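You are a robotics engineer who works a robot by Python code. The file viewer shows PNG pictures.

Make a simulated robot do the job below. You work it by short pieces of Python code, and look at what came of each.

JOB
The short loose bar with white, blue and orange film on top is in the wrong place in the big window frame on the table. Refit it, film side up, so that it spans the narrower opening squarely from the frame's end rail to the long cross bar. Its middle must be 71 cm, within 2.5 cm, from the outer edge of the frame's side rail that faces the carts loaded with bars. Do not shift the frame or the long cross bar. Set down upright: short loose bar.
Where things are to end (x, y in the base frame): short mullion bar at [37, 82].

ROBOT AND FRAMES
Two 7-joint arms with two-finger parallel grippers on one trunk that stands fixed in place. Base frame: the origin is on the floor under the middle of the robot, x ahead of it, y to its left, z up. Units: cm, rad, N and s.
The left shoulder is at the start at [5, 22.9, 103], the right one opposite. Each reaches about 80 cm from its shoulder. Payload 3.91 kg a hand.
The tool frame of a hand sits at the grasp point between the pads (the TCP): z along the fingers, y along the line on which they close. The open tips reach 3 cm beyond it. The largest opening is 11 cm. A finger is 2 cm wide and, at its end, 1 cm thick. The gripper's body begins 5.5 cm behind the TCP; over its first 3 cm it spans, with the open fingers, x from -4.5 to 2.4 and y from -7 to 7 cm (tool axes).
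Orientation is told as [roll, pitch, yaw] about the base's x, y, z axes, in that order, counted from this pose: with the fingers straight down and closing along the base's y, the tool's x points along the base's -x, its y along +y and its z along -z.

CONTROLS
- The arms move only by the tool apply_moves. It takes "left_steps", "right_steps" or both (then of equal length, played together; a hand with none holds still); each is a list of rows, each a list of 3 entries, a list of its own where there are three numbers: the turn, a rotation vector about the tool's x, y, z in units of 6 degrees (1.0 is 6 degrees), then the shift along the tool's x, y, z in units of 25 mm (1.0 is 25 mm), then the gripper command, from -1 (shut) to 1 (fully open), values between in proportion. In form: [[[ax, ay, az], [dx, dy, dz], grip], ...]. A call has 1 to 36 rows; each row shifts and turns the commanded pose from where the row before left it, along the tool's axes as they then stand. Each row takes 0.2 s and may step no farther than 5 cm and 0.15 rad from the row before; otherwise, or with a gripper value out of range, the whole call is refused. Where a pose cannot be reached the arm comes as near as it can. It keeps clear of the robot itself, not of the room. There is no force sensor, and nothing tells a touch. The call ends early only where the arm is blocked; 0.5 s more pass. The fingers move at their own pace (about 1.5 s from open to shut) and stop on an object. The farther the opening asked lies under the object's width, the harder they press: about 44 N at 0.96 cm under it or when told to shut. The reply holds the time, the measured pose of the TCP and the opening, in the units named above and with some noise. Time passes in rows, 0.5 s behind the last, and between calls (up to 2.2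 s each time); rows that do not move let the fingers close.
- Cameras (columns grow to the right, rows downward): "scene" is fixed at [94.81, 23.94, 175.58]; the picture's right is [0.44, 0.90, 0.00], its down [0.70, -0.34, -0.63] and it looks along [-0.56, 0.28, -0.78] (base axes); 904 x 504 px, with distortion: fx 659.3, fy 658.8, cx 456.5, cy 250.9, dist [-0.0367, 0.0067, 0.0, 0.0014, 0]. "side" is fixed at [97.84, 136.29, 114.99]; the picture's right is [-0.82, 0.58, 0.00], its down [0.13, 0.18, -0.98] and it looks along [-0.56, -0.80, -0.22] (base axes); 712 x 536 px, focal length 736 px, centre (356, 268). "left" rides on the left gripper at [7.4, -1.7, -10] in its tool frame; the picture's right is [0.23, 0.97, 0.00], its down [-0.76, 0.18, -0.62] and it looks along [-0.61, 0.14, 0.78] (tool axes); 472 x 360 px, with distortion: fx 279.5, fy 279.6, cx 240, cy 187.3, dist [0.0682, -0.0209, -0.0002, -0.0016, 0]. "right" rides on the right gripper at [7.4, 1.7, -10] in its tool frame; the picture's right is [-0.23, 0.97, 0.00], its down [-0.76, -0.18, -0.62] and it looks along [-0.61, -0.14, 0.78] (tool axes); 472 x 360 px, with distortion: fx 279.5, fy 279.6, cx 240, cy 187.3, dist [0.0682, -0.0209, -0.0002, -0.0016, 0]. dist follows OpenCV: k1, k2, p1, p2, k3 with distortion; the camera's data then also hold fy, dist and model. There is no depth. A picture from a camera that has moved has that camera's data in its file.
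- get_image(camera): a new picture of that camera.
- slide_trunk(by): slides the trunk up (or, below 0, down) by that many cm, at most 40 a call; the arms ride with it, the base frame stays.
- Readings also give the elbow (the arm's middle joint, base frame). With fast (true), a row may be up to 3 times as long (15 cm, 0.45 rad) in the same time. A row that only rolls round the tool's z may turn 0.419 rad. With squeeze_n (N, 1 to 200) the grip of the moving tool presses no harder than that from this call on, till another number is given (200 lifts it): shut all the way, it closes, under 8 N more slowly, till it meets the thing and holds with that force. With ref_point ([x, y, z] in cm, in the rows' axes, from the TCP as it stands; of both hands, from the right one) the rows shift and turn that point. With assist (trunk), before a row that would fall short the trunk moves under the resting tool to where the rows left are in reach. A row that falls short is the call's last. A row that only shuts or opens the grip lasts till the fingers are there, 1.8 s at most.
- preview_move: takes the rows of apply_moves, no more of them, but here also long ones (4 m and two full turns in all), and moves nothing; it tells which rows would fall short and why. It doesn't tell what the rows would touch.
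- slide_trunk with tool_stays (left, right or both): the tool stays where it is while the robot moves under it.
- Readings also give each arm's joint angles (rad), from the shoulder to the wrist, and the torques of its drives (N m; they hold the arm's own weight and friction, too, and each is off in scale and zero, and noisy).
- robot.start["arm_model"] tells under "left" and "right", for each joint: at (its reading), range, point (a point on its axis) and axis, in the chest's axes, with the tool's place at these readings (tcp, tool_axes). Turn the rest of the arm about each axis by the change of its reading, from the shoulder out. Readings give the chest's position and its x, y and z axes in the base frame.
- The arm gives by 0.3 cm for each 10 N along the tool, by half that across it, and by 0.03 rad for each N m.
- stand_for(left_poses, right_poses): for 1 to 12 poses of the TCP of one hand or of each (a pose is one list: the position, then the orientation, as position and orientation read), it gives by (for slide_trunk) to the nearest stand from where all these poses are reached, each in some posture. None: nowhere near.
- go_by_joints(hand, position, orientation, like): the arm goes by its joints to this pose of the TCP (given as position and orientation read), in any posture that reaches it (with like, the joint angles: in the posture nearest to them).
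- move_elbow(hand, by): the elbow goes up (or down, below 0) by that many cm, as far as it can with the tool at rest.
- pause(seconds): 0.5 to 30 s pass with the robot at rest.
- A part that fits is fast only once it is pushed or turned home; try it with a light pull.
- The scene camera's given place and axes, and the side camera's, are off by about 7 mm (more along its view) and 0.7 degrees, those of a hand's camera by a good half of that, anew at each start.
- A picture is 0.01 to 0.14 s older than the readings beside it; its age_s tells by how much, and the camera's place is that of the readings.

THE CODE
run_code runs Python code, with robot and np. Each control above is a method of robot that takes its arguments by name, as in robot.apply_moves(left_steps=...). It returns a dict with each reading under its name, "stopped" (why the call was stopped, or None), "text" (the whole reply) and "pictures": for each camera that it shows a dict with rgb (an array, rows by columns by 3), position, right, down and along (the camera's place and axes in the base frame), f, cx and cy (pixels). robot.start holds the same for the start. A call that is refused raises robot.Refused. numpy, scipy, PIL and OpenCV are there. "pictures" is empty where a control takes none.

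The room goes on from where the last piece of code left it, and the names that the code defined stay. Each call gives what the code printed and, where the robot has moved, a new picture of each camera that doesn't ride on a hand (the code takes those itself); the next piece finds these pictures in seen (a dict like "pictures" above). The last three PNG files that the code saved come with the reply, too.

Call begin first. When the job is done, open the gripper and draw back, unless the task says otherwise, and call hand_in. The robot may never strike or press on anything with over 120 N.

Request:
begin()

```text
The code runs in /workdir/runs/start0.
time_s: 0.0
left_position: [36.76, 41.36, 110.98]
left_orientation: [0.0, -0.001, 0.0]
left_finger_gap: 11.02
left_joint angles: [-0.101, 2.18, 0.456, 1.595, 2.208, -1.829, 0.286]
left_joint torques: [5.5, 8.56, 6.36, -4.08, -0.11, 0.04, -0.19]
left_elbow: [8.52, 47.93, 121.34]
right_position: [41.25, 5.06, 106.28]
right_orientation: [0.001, 0.0, 0.001]
right_finger_gap: 11.0
right_joint angles: [1.852, 0.005, -1.189, 1.3, -1.381, 2.005, -1.749]
right_joint torques: [9.98, 2.36, 3.39, -1.74, 0.07, 0.03, -0.05]
right_elbow: [34.7, -21.09, 112.26]
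trunk travel left (down, up): [-25.0, 25.3]
chest position: [0.04, 0.03, 103.02]
chest axes: [[1.0, 0.0, 0.0], [0.0, 1.0, 0.0], [0.0, 0.0, 1.0]]
at 0 s; pictures: scene, side
```

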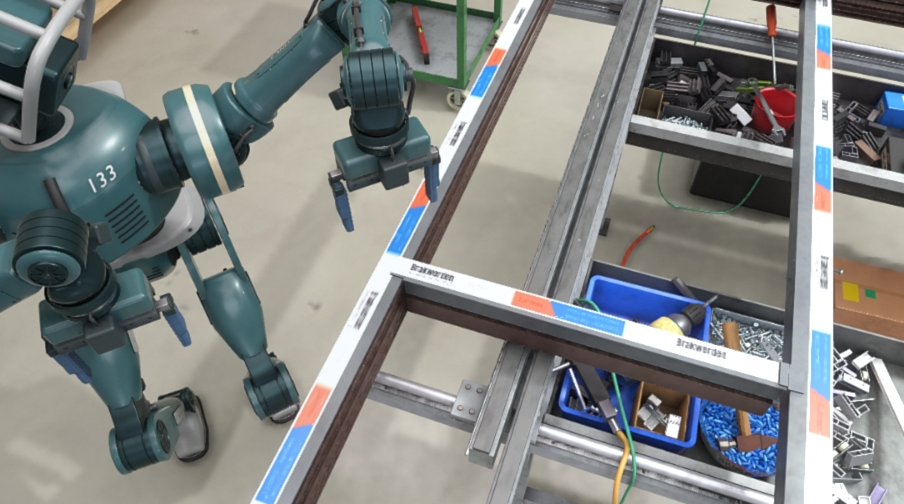

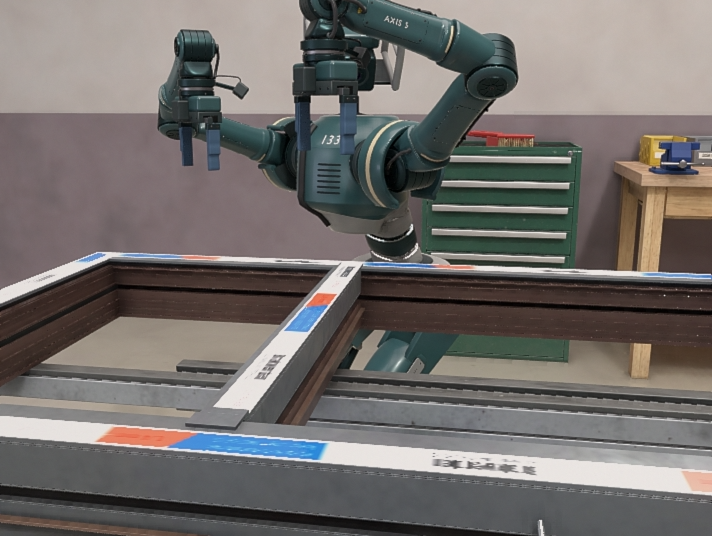

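```python
from PIL import Image
import cv2, json
print(robot.start.keys())
print(robot.start['arm_model'])
P={}
for c in ['scene','side','left','right']:
    r=robot.get_image(camera=c)
    P[c]=r['pictures'][c]
    print(c,{k:v for k,v in P[c].items() if k!='rgb'})
Image.fromarray(P['left']['rgb']).resize((944,720),Image.LANCZOS).save('left.png')
Image.fromarray(P['right']['rgb']).resize((944,720),Image.LANCZOS).save('right.png')
Image.fromarray(P['scene']['rgb']).resize((1808,1008),Image.LANCZOS).save('scene.png')
```

```text
dict_keys(['stopped', 'text', 'time_s', 'left_position', 'left_orientation', 'left_finger_gap', 'left_joint angles', 'left_joint torques', 'left_elbow', 'right_position', 'right_orientation', 'right_finger_gap', 'right_joint angles', 'right_joint torques', 'right_elbow', 'trunk travel left (down, up)', 'chest position', 'chest axes', 'pictures', 'arm_model'])
{'left': {'at': [-0.10053, 2.17922, 0.4564, 1.59593, 2.20802, -1.82911, 0.28623], 'range': [[-1.15192, 2.96706], [-0.40143, 2.56563], [-2.56563, 2.56563], [0.03491, 2.51327], [-2.86234, 2.86234], [-2.00713, 2.00713], [-3.00197, 3.00197]], 'point': [[5.0, 16.46, 0.0], [5.0, 22.9, 0.0], [5.53, 30.53, 5.29], [8.64, 47.83, 18.17], [17.7, 46.85, 21.77], [36.63, 41.29, 26.98], [36.63, 41.29, 21.48]], 'axis': [[0.0, -1.0, 0.0], [0.995, 0.0, -0.1003], [-0.0574, -0.8205, -0.5687], [0.3645, 0.5131, -0.7771], [-0.9277, 0.2724, -0.2554], [-0.2817, -0.9595, -0.0001], [0.0, -0.0001, 1.0]], 'slides': [False, False, False, False, False, False, False], 'tcp': [36.63, 41.29, 7.98], 'tool_axes': [[-1.0, -0.0007, 0.0], [-0.0007, 1.0, 0.0001], [0.0, 0.0001, -1.0]]}, 'right': {'at': [1.85197, 0.00454, -1.18822, 1.29975, -1.38108, 2.00538, -1.74899], 'range': [[-1.15192, 2.96706], [-0.40143, 2.56563], [-2.56563, 2.56563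], [0.03491, 2.51327], [-2.86234, 2.86234], [-2.00713, 2.00713], [-3.00197, 3.00197]], 'point': [[5.0, -16.46, 0.0], [5.0, -22.9, 0.0], [13.93, -22.94, 2.58], [34.58, -21.19, 9.32], [38.04, -13.12, 13.71], [41.33, 5.09, 22.29], [41.33, 5.09, 16.79]], 'axis': [[0.0, -1.0, 0.0], [0.2775, 0.0, -0.9607], [0.9607, -0.0045, 0.2775], [-0.2591, -0.3733, 0.8908], [0.1613, 0.8926, 0.4209], [-0.9841, 0.1778, 0.0], [-0.0001, -0.0001, -1.0]], 'slides': [False, False, False, False, False, False, False], 'tcp': [41.33, 5.09, 3.29], 'tool_axes': [[-1.0, 0.0005, 0.0001], [0.0005, 1.0, -0.0001], [-0.0001, -0.0001, -1.0]]}}
scene {'position': array([ 94.81,  23.94, 175.58]), 'right': array([0.441 , 0.8975, 0.    ]), 'down': array([ 0.7001, -0.344 , -0.6257]), 'along': array([-0.5615,  0.2759, -0.7801]), 'f': 659.3, 'cx': 456.5, 'cy': 250.9, 'fy': 658.8, 'dist': array([-0.0367,  0.0067,  0.    ,  0.0014,  0.    ]), 'model': 'radial', 'age_s': 0.037}
side {'position': array([ 97.84, 136.29, 114.99]), 'right': array([-0.8164,  0.5774,  0.    ]), 'down': array([ 0.1262,  0.1784, -0.9758]), 'along': array([-0.5635, -0.7967, -0.2185]), 'f': 736.3, 'cx': 356.0, 'cy': 268.0, 'age_s': 0.028}
left {'position': array([ 29.15,  39.45, 121.09]), 'right': array([-2.289e-01,  9.735e-01, -4.000e-04]), 'down': array([0.762 , 0.1795, 0.6223]), 'along': array([ 0.6058,  0.1421, -0.7827]), 'f': 279.5, 'cx': 240.0, 'cy': 187.3, 'fy': 279.6, 'dist': array([ 0.0682, -0.0209, -0.0002, -0.0016,  0.    ]), 'model': 'radial', 'age_s': 0.047}
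right {'position': array([ 33.88,   6.83, 116.23]), 'right': array([2.274e-01, 9.738e-01, 7.000e-04]), 'down': array([ 0.7614, -0.1783,  0.6234]), 'along': array([ 0.6072, -0.1412, -0.7819]), 'f': 279.5, 'cx': 240.0, 'cy': 187.3, 'fy': 279.6, 'dist': array([ 0.0682, -0.0209, -0.0002, -0.0016,  0.    ]), 'model': 'radial', 'age_s': 0.025}
at 0 s; pictures: left.png, right.png, scene.png
```

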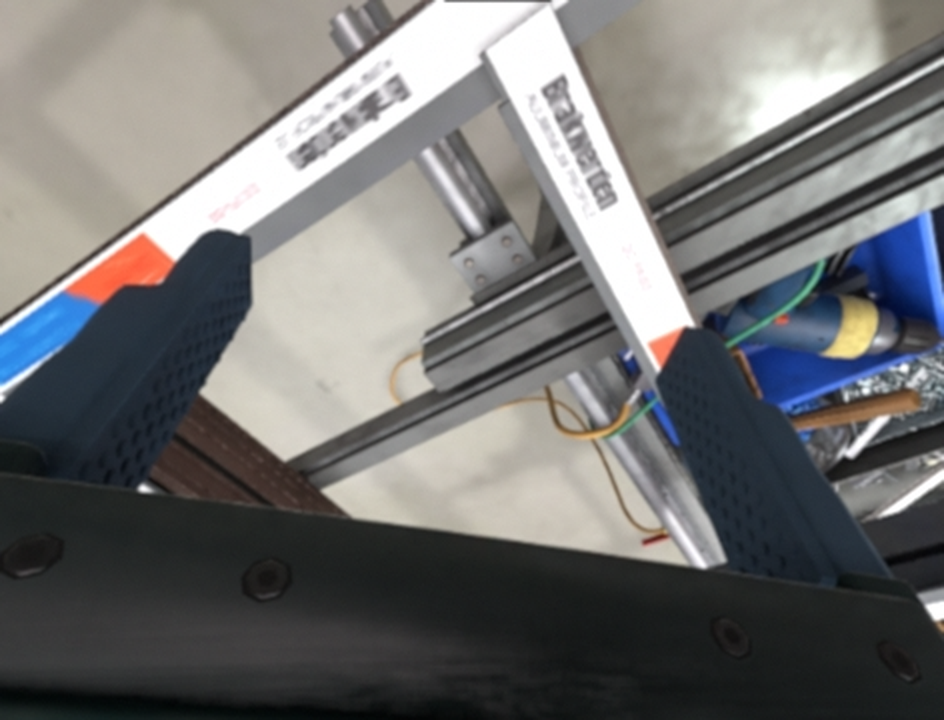

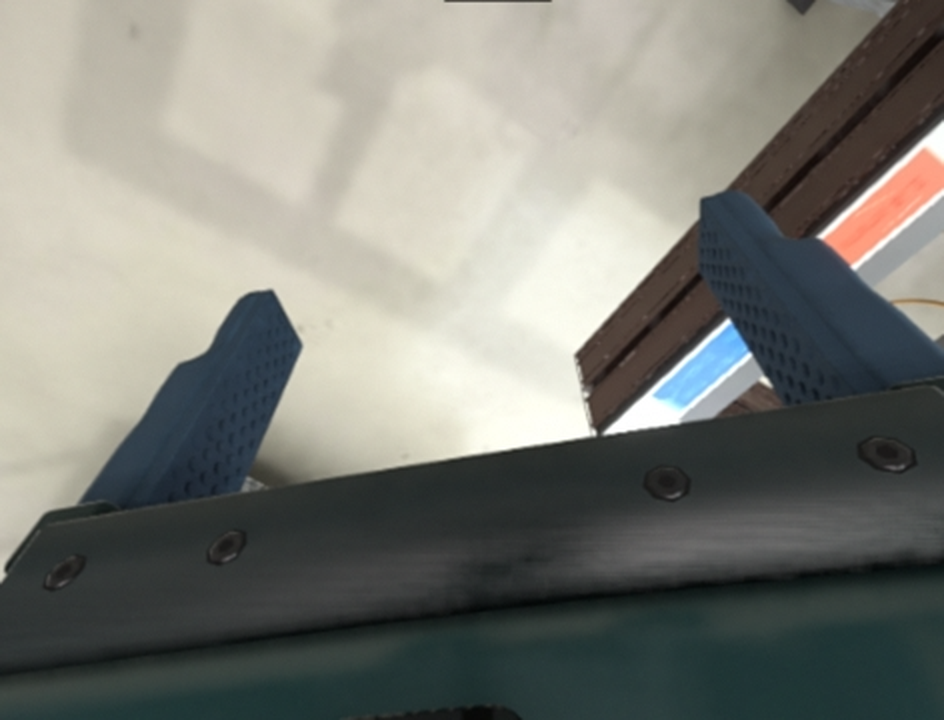

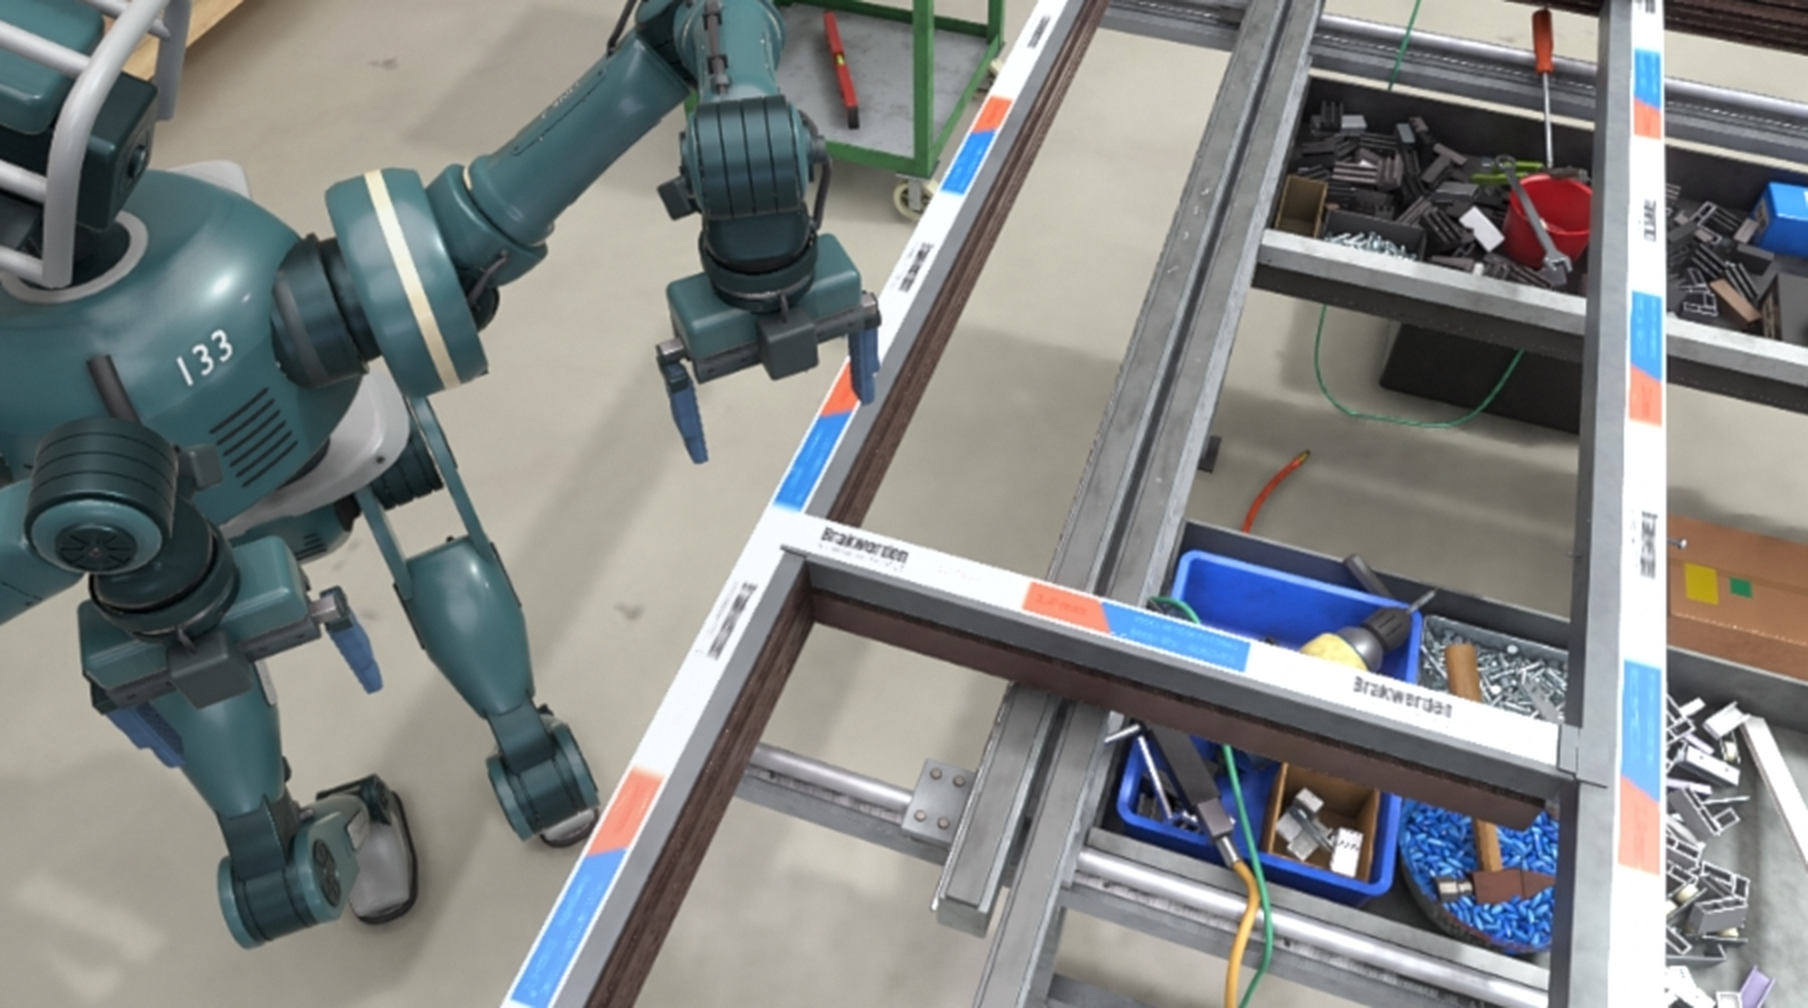

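```python
from scipy.spatial.transform import Rotation as Rot
def Kof(p): return np.array([[p['f'],0,p['cx']],[0,p.get('fy',p['f']),p['cy']],[0,0,1.]])
def Dof(p): return np.array(p.get('dist',np.zeros(5)),float)
def Rof(p):
    R=np.array([p['right'],p['down'],p['along']],float)
    U,S,V=np.linalg.svd(R); return U@V
def ray(p,u,v):
    n=cv2.undistortPoints(np.array([[[u,v]]],float),Kof(p),Dof(p))[0,0]
    d=Rof(p).T@np.array([n[0],n[1],1]); return np.array(p['position'],float),d/np.linalg.norm(d)
def onz(p,u,v,z):
    o,d=ray(p,u,v); return o+d*(z-o[2])/d[2]
def proj(p,X):
    X=np.atleast_2d(np.array(X,float)); c=(Rof(p)@(X-p['position']).T).T
    uv,_=cv2.projectPoints(c,np.zeros(3),np.zeros(3),Kof(p),Dof(p)); return uv[:,0]
def tri(obs):
    A=np.zeros((3,3));b=np.zeros(3);rs=[]
    for p,u,v in obs:
        o,d=ray(p,u,v);M=np.eye(3)-np.outer(d,d);A+=M;b+=M@o;rs.append((o,M))
    X=np.linalg.solve(A,b); return X,[round(float(np.linalg.norm(M@(X-o))),2) for o,M in rs]
def crop(p,box,s,name,grid=10):
    im=Image.fromarray(p['rgb']).crop(box); im=im.resize((im.width*s,im.height*s),Image.BICUBIC)
    a=np.array(im).copy()
    if grid:
        for u in range((box[0]//grid+1)*grid,box[2],grid):
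            x=int((u-box[0]+.5)*s); cv2.line(a,(x,0),(x,8),(255,255,0),1); 
            if u%(2*grid)==0: cv2.putText(a,str(u),(x-12,20),0,0.4,(255,255,0),1)
        for v in range((box[1]//grid+1)*grid,box[3],grid):
            y=int((v-box[1]+.5)*s); cv2.line(a,(0,y),(8,y),(255,255,0),1); 
            if v%(2*grid)==0: cv2.putText(a,str(v),(10,y+4),0,0.4,(255,255,0),1)
    Image.fromarray(a).save(name)
P0=dict(P)
crop(P['scene'],(360,230,480,340),8,'a.png')
crop(P['scene'],(730,330,850,440),8,'b.png')
crop(P['side'],(160,240,400,460),5,'c.png')
```

```text
at 0 s; pictures: a.png, b.png, c.png
```

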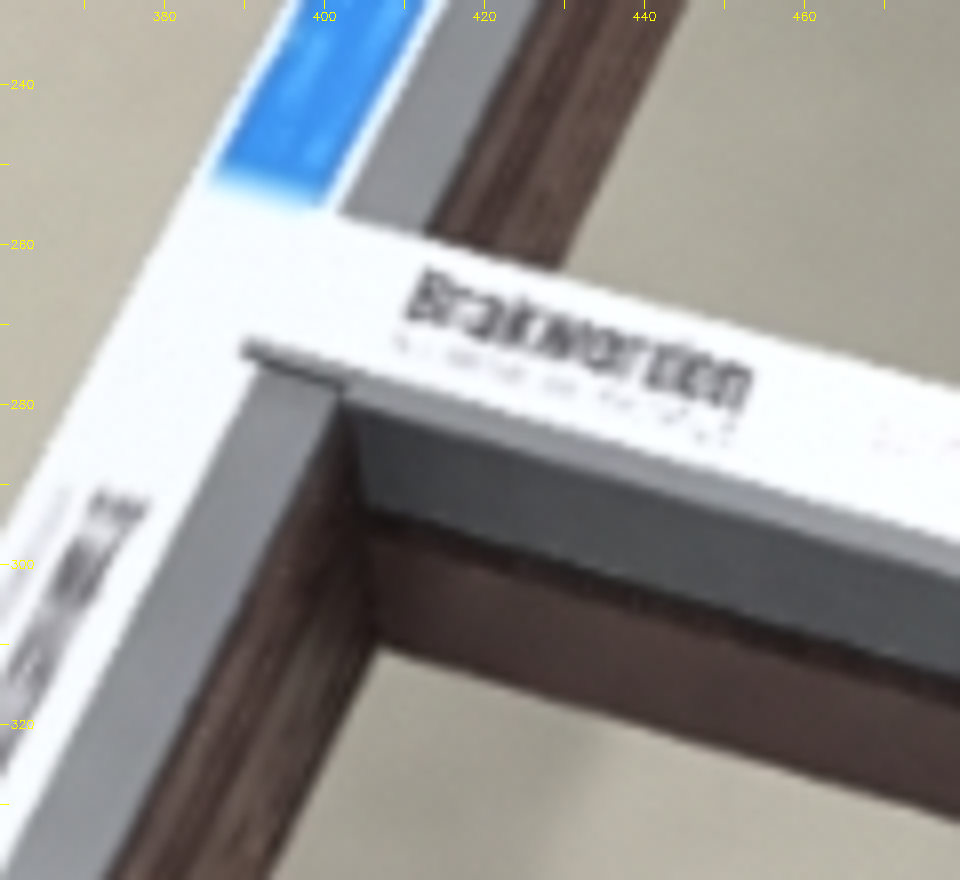

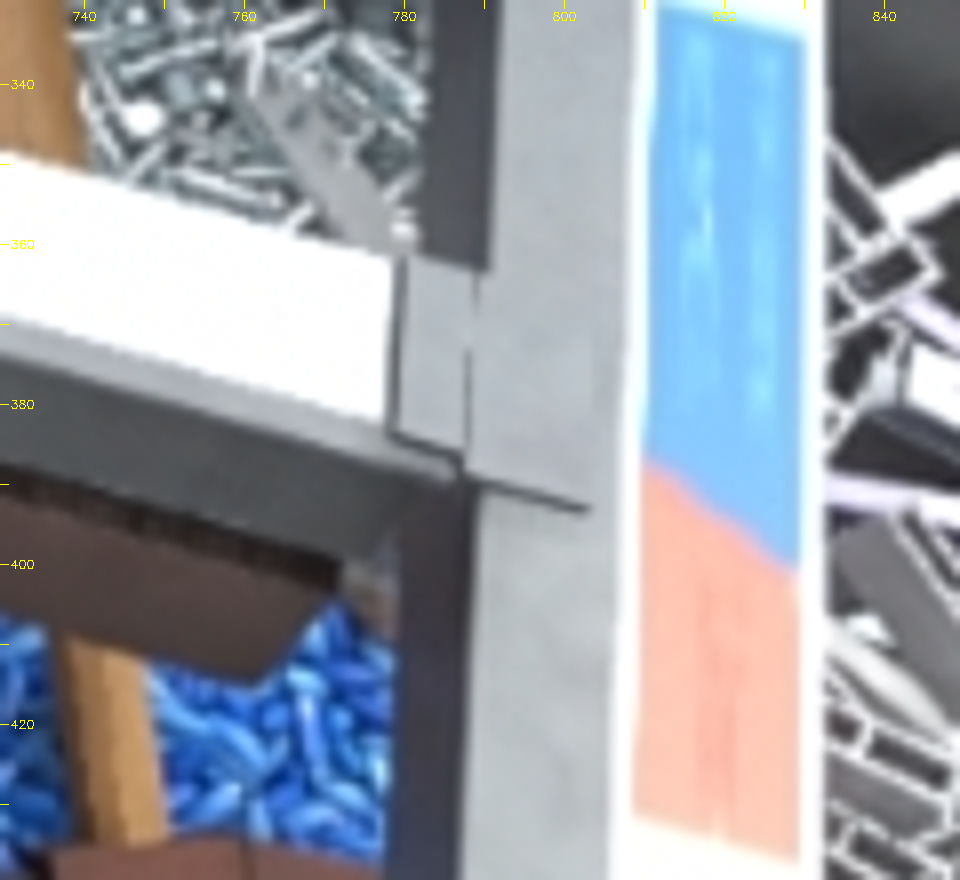

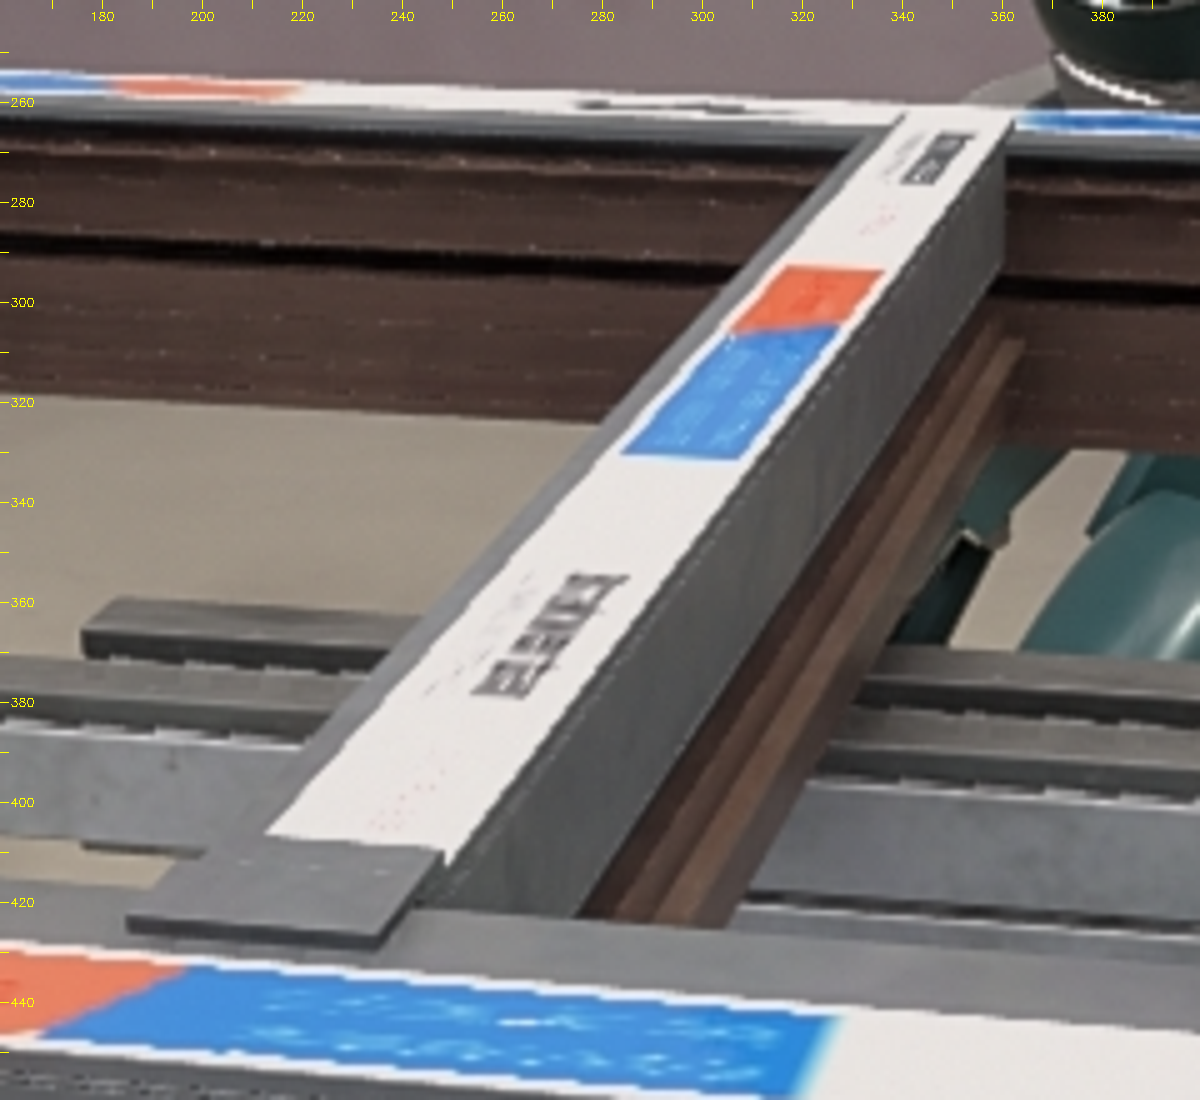

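```python
sc,sd=P0['scene'],P0['side']
for n,a,b in [('or+',(515,290.3),(336.5,293.3)),('or-',(511.3,304.3),(317,292.5)),('bl+',(624.8,321.8),(308,331.3)),('bl-',(622.3,335.8),(283.5,330.3)),('tab far -',(803,392.5),(185,422.8)),('tab near -',(390,272),(340,262.3)),('film end -',(778.3,382.5),(212.5,406))]:
    print(n,*tri([(sc,*a),(sd,*b)]))
crop(sc,(490,270,650,360),7,'a.png')
crop(sd,(0,230,200,400),5,'b.png')
crop(sc,(480,0,904,120),3,'c.png',20)
```

```text
or+ [45.47621912 58.41875261 90.84134323] [0.44, 0.44]
or- [47.45316482 56.65820136 90.82544514] [0.37, 0.37]
bl+ [57.65906445 70.66880526 90.82938934] [0.17, 0.17]
bl- [59.61556103 68.8454313  90.86111976] [0.23, 0.23]
tab far - [78.5261554  86.32901897 91.26866005] [0.11, 0.11]
tab near - [33.71775455 42.11071565 90.80812239] [0.64, 0.64]
film end - [75.57582244 84.44904542 91.15903015] [0.27, 0.27]
at 0 s; pictures: a.png, b.png, c.png
```

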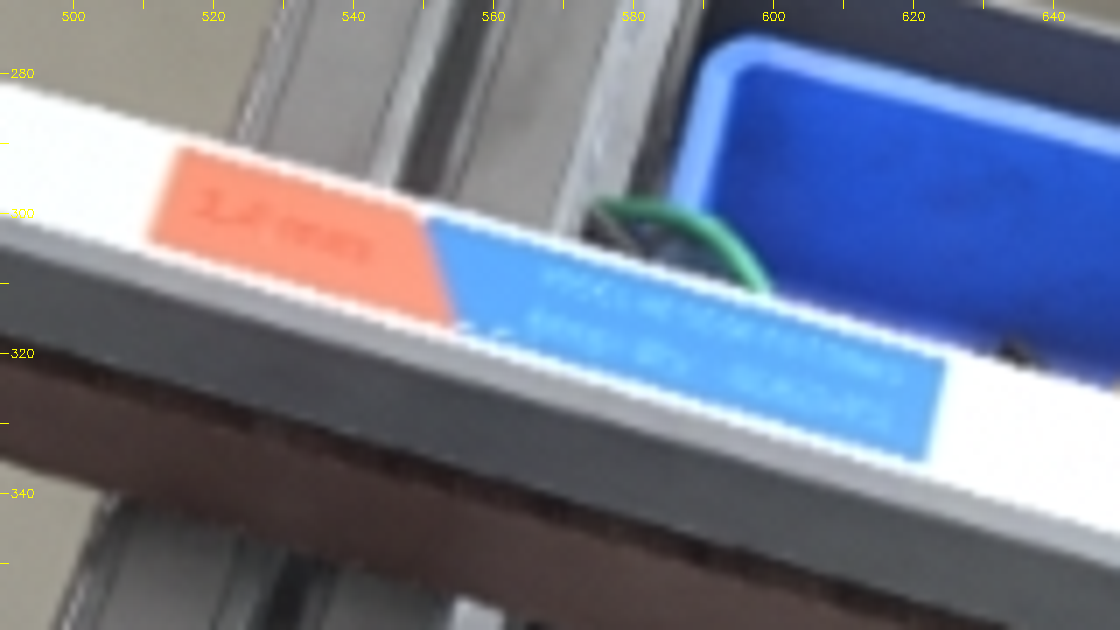

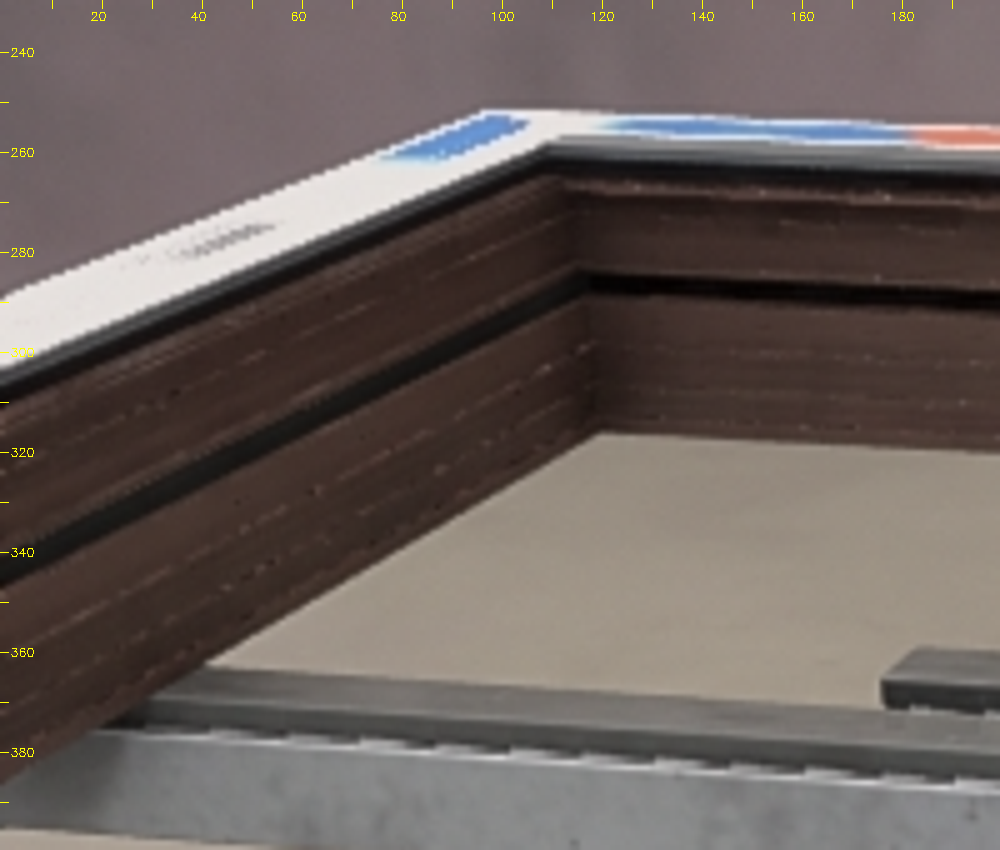

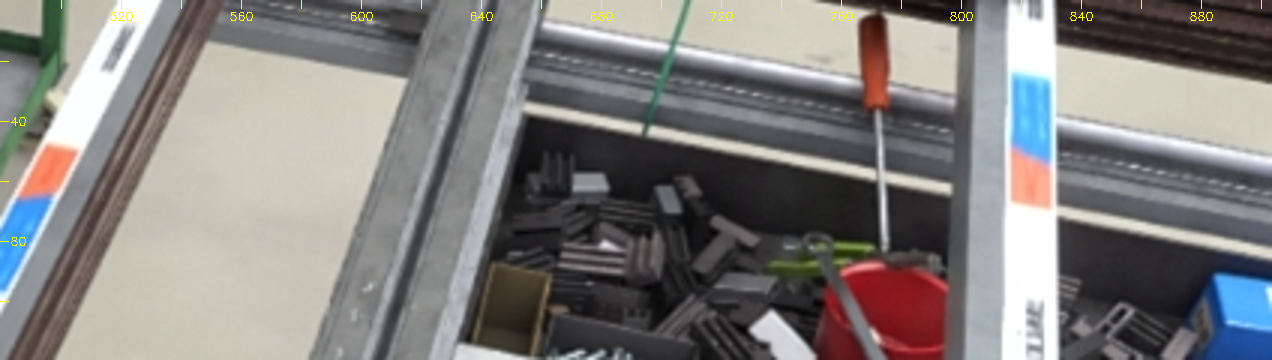

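```python
def rect(p,z,x0,x1,y0,y1,s,ang=0.,grid=10):
    # image: columns = a axis (dir ang), rows = -b axis 
    A=np.arange(x0,x1,1/s);B=np.arange(y1,y0,-1/s)
    aa,bb=np.meshgrid(A,B)
    c,sn=np.cos(ang),np.sin(ang)
    X=np.stack([aa*c-bb*sn,aa*sn+bb*c,np.full_like(aa,z)],-1).reshape(-1,3)
    cc=(Rof(p)@(X-p['position']).T).T
    x=cc[:,0]/cc[:,2];y=cc[:,1]/cc[:,2];r2=x*x+y*y;k=Dof(p)
    f=1+k[0]*r2+k[1]*r2*r2
    xd=x*f+2*k[2]*x*y+k[3]*(r2+2*x*x);yd=y*f+k[2]*(r2+2*y*y)+2*k[3]*x*y
    K=Kof(p);u=K[0,0]*xd+K[0,2];v=K[1,1]*yd+K[1,2]
    bad=(cc[:,2]<=0)|(r2>1.6);u[bad]=-10;v[bad]=-10
    im=cv2.remap(p['rgb'],u.reshape(aa.shape).astype('f4'),v.reshape(aa.shape).astype('f4'),cv2.INTER_CUBIC)
    im=im.copy()
    if grid:
        for a in np.arange(np.ceil(x0/grid)*grid,x1,grid):
            xx=int(round((a-x0)*s));cv2.putText(im,'%g'%a,(xx+2,12),0,0.4,(255,255,0),1)
            for b in np.arange(np.ceil(y0/grid)*grid,y1,grid):
                yy=int(round((y1-b)*s));cv2.drawMarker(im,(xx,yy),(0,255,0),cv2.MARKER_CROSS,7,1)
        for b in np.arange(np.ceil(y0/grid)*grid,y1,grid):
            yy=int(round((y1-b)*s));cv2.putText(im,'%g'%b,(2,yy-2),0,0.4,(255,255,0),1)
    return im
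q=np.pi/4
Image.fromarray(rect(sc,90.8,30,140,-50,110,7,q)).save('a.png')
Image.fromarray(rect(sd,90.8,30,140,-50,110,7,q)).save('b.png')
def ab(X,ang=q): return np.array([X[0]*np.cos(ang)+X[1]*np.sin(ang),-X[0]*np.sin(ang)+X[1]*np.cos(ang)])
print(ab([37,82]), onz(sd,96,251.5,90.8),ab(onz(sd,96,251.5,90.8)))
```

```text
[84.14570696 31.81980515] [63.64009337 12.70991953 90.8       ] [ 53.98761187 -36.01307129]
at 0 s; pictures: a.png, b.png
```

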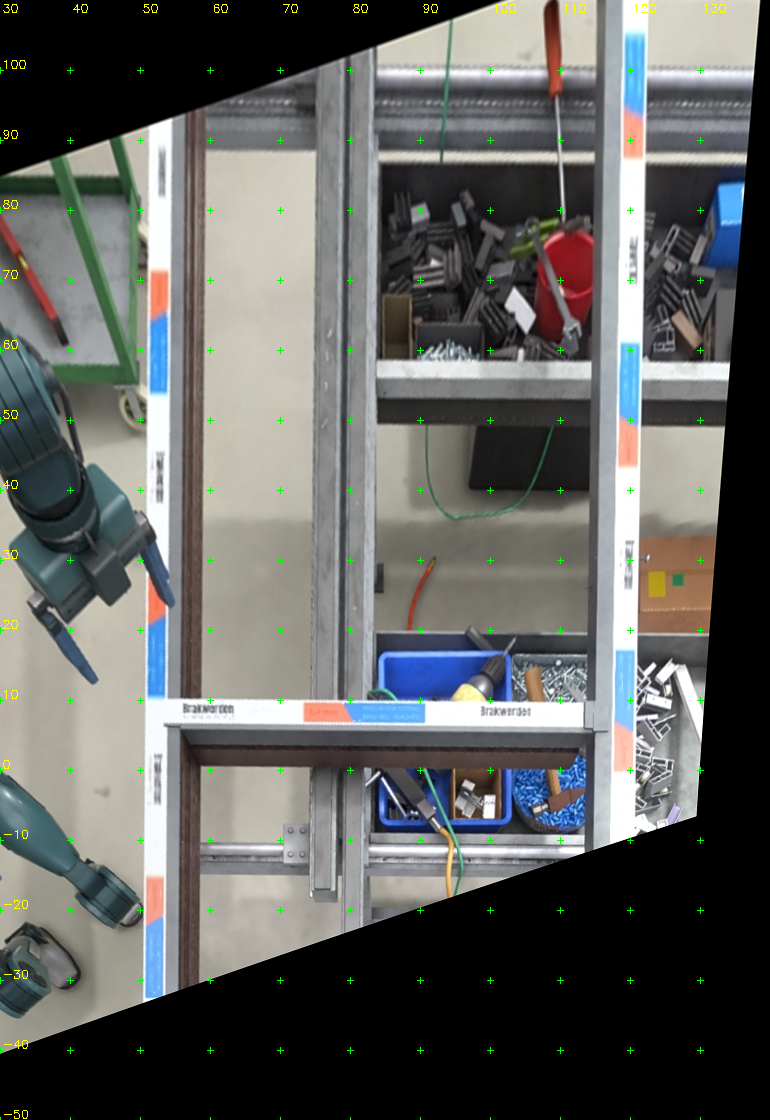

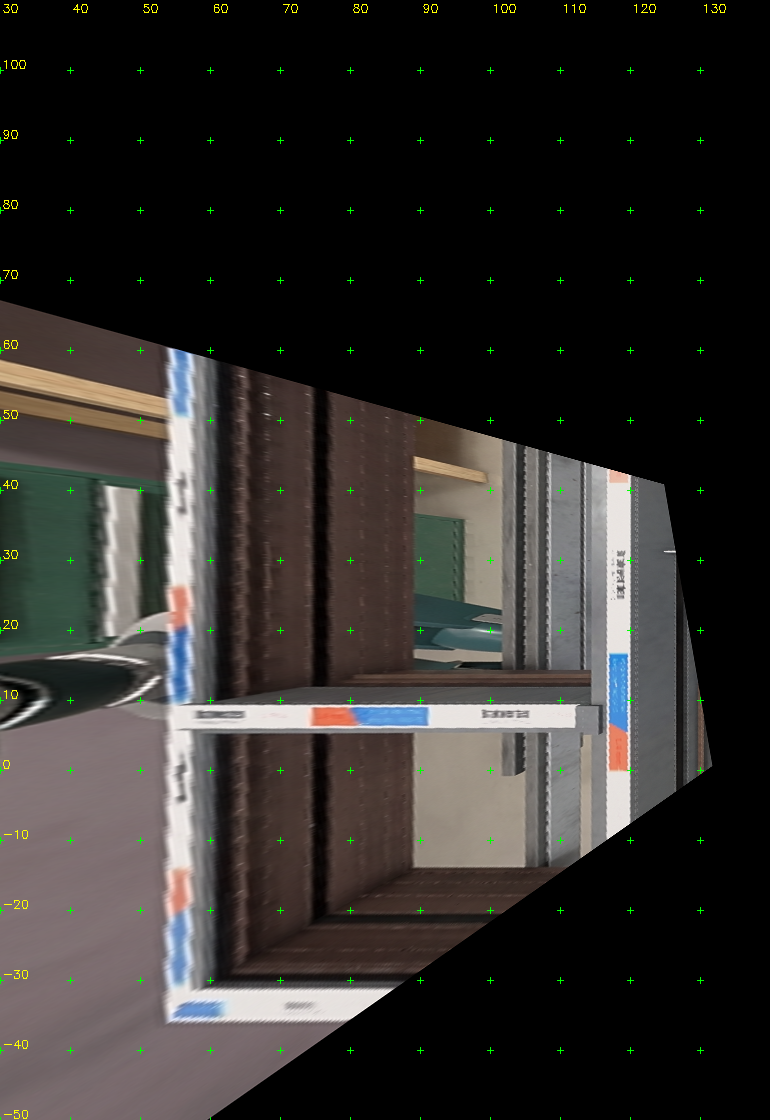

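```python
R0=np.diag([-1.,1,-1])
def Rori(o): return Rot.from_euler('xyz',o).as_matrix()@R0
def oriR(R): return Rot.from_matrix(R@R0.T).as_euler('xyz')
S={'last':robot.start}
GR={'left':1.0,'right':1.0}
def state():
    r=robot.get_image(camera='scene'); return r
def pose(h,r=None):
    r=r or S['last']; return np.array(r[h+'_position'],float),Rori(r[h+'_orientation'])
def rows_to(p0,Ra,p1,Rb,g,cm=2.5,rad=0.1,n=None):
    rv=Rot.from_matrix(Ra.T@Rb).as_rotvec()
    n=n or max(1,int(np.ceil(max(np.linalg.norm(p1-p0)/cm,np.linalg.norm(rv)/rad))))
    rows=[];Rc=Ra.copy()
    for i in range(n):
        d=Rc.T@((p1-p0)/n)
        rows.append([list(map(float,rv/n/np.radians(6))),list(map(float,d/2.5)),float(g)])
        Rc=Rc@Rot.from_rotvec(rv/n).as_matrix()
    return rows
def show(r,h):
    print(h,'t',r['time_s'],'pos',r[h+'_position'],'ori',r[h+'_orientation'],'gap',r[h+'_finger_gap'],'stopped',r['stopped'])
    print('   q',r[h+'_joint angles'],'tau',r[h+'_joint torques'],'elbow',r[h+'_elbow'],'chest',r['chest position'])
def prev(h,p,o,**k):
    p0,Ra=pose(h); rows=rows_to(p0,Ra,np.array(p,float),Rori(o),GR[h],**k)
    return robot.preview_move(**{h+'_steps':rows})['text']
def move(h,p,o,cm=2.5,rad=0.1,quiet=False,**kw):
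    p0,Ra=pose(h); rows=rows_to(p0,Ra,np.array(p,float),Rori(o),GR[h],cm,rad)
    for i in range(0,len(rows),36):
        r=robot.apply_moves(**{h+'_steps':rows[i:i+36]},**kw); S['last']=r
        if r['stopped']: print(r['text']); break
    if not quiet: show(r,h)
    return r
def pic(c):
    r=robot.get_image(camera=c); return r['pictures'][c]
def save(p,name,s=2,flip=False):
    im=Image.fromarray(p['rgb']); im=im.resize((im.width*s,im.height*s),Image.LANCZOS)
    if flip: im=im.rotate(180)
    im.save(name)
def xy(a,b,z,ang=q): return [a*np.cos(ang)-b*np.sin(ang),a*np.sin(ang)+b*np.cos(ang),z]
print(prev('right',[48,-20,118],[0,-1.0,-0.7]))
print(prev('left',[25,70,125],[0,-0.9,1.9]))
for th in [0.35,0.44,0.52]:
  for yaw,s in [(q,-1),(q-np.pi,1)]:
    print(th,yaw,robot.stand_for(left_poses=[xy(84.5,8,89.5)+[0,s*th,yaw],xy(84.5,32,89.5)+[0,s*th,yaw]])['text'])
```

```text
every row is in reach
every row is in reach
0.35 0.7853981633974483 by: None
0.35 -2.356194490192345 by: None
0.44 0.7853981633974483 by: None
0.44 -2.356194490192345 by: None
0.52 0.7853981633974483 by: None
0.52 -2.356194490192345 by: None
at 0 s; pictures: scene, side
```

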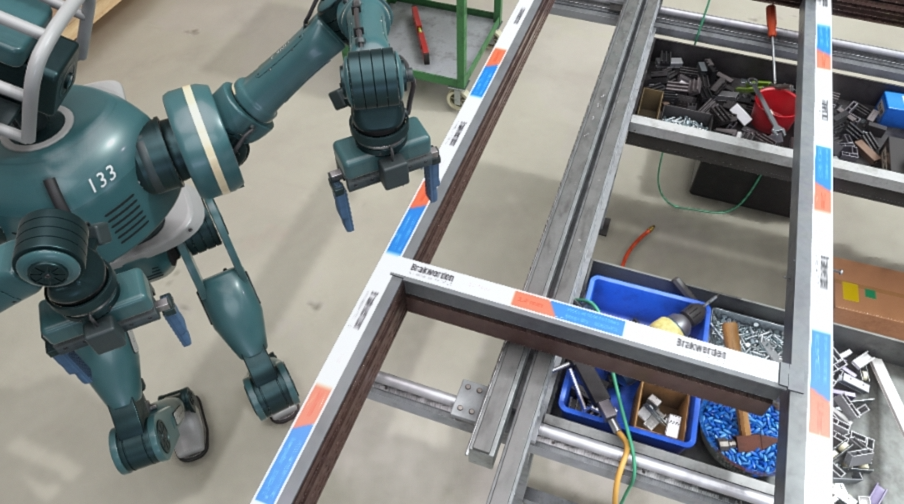

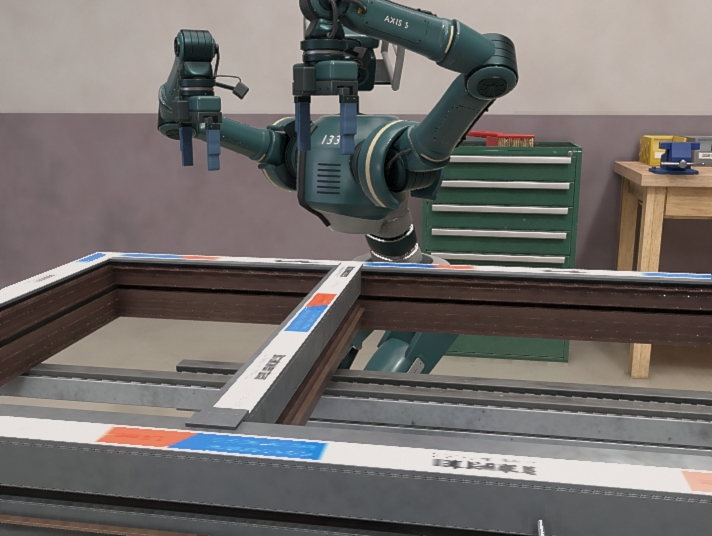

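```python
for th in [0.45,0.55,0.65,0.8]:
  for a in [84.5,82,79]:
    print(th,a,[robot.stand_for(left_poses=[xy(a,b,89.5)+[0,-th,q]])['text'] for b in (8,32)])
move('right',[48,-20,118],[0,-1.0,-0.7])
move('left',[25,70,125],[0,-0.9,1.9])
pr=pic('right');pl=pic('left')
save(pr,'a.png',flip=True);save(pl,'b.png',flip=True)
```

```text
0.45 84.5 ['by: 0.0', 'by: None']
0.45 82 ['by: 0.0', 'by: 0.0']
0.45 79 ['by: 0.0', 'by: 0.0']
0.55 84.5 ['by: 0.0', 'by: None']
0.55 82 ['by: 0.0', 'by: 0.0']
0.55 79 ['by: 0.0', 'by: 0.0']
0.65 84.5 ['by: 0.0', 'by: 0.0']
0.65 82 ['by: 0.0', 'by: 0.0']
0.65 79 ['by: 0.0', 'by: 0.0']
0.8 84.5 ['by: 0.0', 'by: 0.0']
0.8 82 ['by: 0.0', 'by: 0.0']
0.8 79 ['by: 0.0', 'by: 0.0']
right t 3.1 pos [48.13, -19.87, 118.02] ori [-0.005, -1.0, -0.698] gap 11.0 stopped None
   q [2.525, 0.496, -1.909, 1.754, -1.733, 1.812, -1.466] tau [8.69, -0.5, 2.92, -6.14, -0.63, 0.04, 0.06] elbow [21.78, -36.26, 125.59] chest [0.05, 0.04, 103.02]
left t 7.8 pos [24.9, 69.84, 124.96] ori [0.008, -0.901, 1.899] gap 11.02 stopped None
   q [0.117, 2.372, -0.08, 1.157, 1.379, -1.766, 1.272] tau [3.74, 11.72, 4.75, -4.23, -0.86, 0.3, -0.19] elbow [4.29, 44.67, 125.5] chest [0.05, 0.08, 102.94]
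at 8 s; pictures: scene, side, a.png, b.png
```

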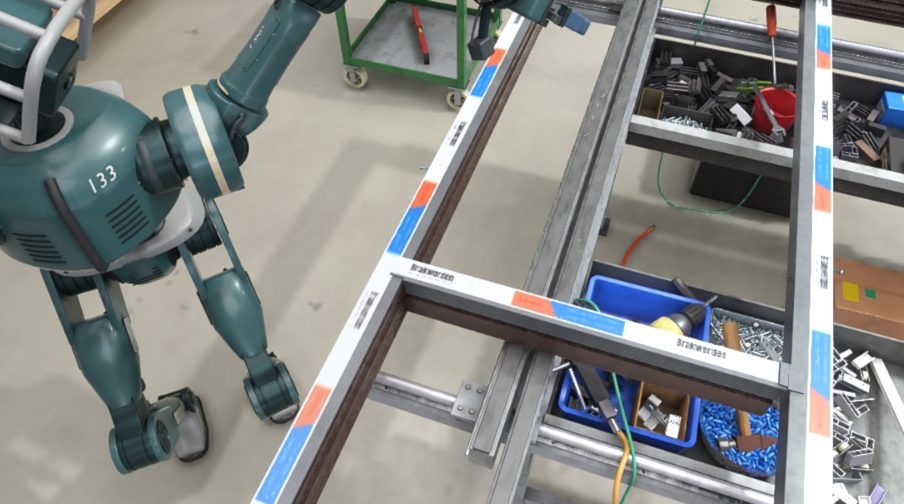

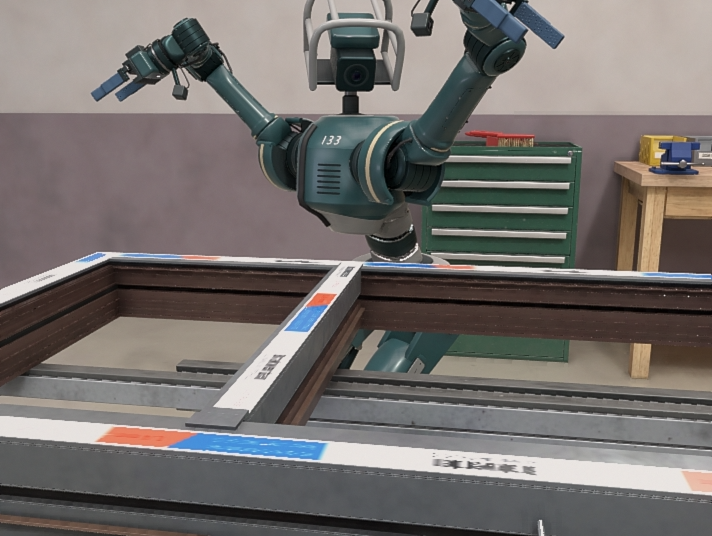

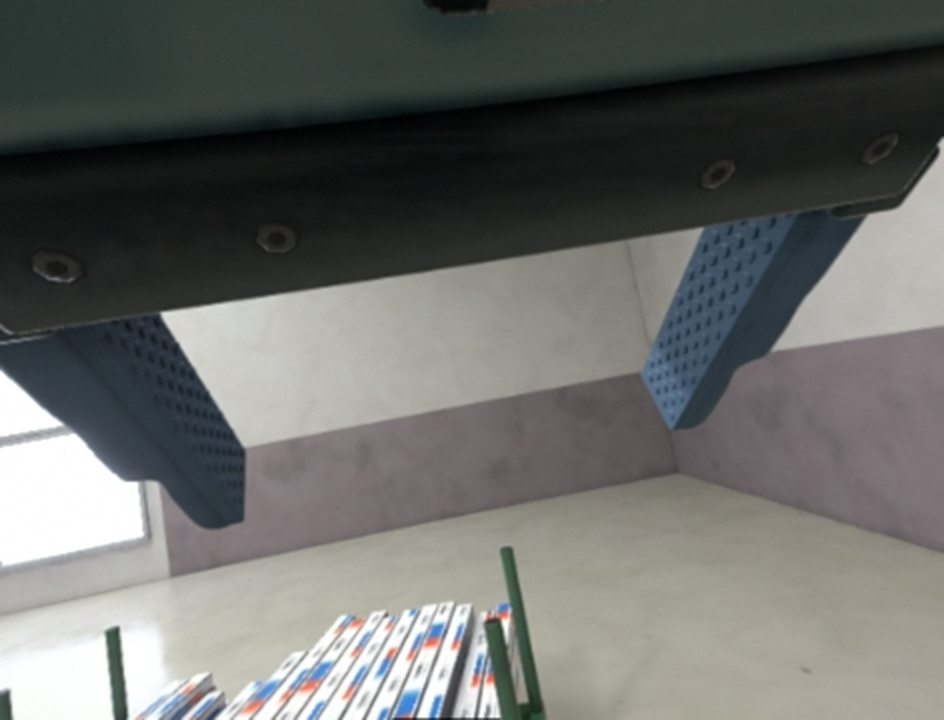

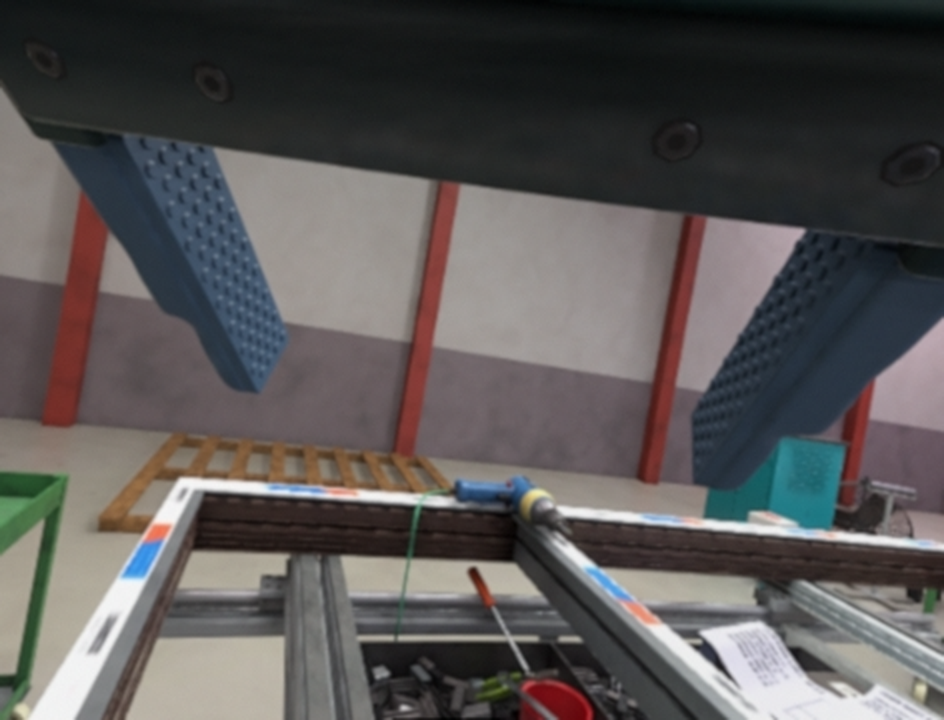

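```python
V={}
move('left',[30,55,118],[0,0,q])
V['l1']=pic('left')
move('right',[50,3,110],[0,0,0.5])
V['r1']=pic('right')
save(V['l1'],'a.png');save(V['r1'],'b.png')
```

```text
left t 11.3 pos [29.96, 54.96, 118.09] ori [-0.002, -0.004, 0.78] gap 11.02 stopped None
   q [0.12, 2.286, 0.077, 1.175, 2.196, -1.995, 0.506] tau [3.17, 9.75, 5.58, -3.64, -0.02, -0.07, -0.24] elbow [4.4, 46.19, 123.53] chest [0.04, 0.07, 102.99]
right t 15.0 pos [49.96, 2.82, 109.84] ori [-0.002, 0.002, 0.498] gap 11.0 stopped None
   q [2.096, -0.086, -1.58, 0.768, -1.154, 1.904, -2.719] tau [11.04, 4.72, 1.9, -2.95, -0.03, -0.09, 0.03] elbow [31.39, -18.37, 118.44] chest [0.03, 0.06, 102.98]
at 15 s; pictures: scene, side, a.png, b.png
```

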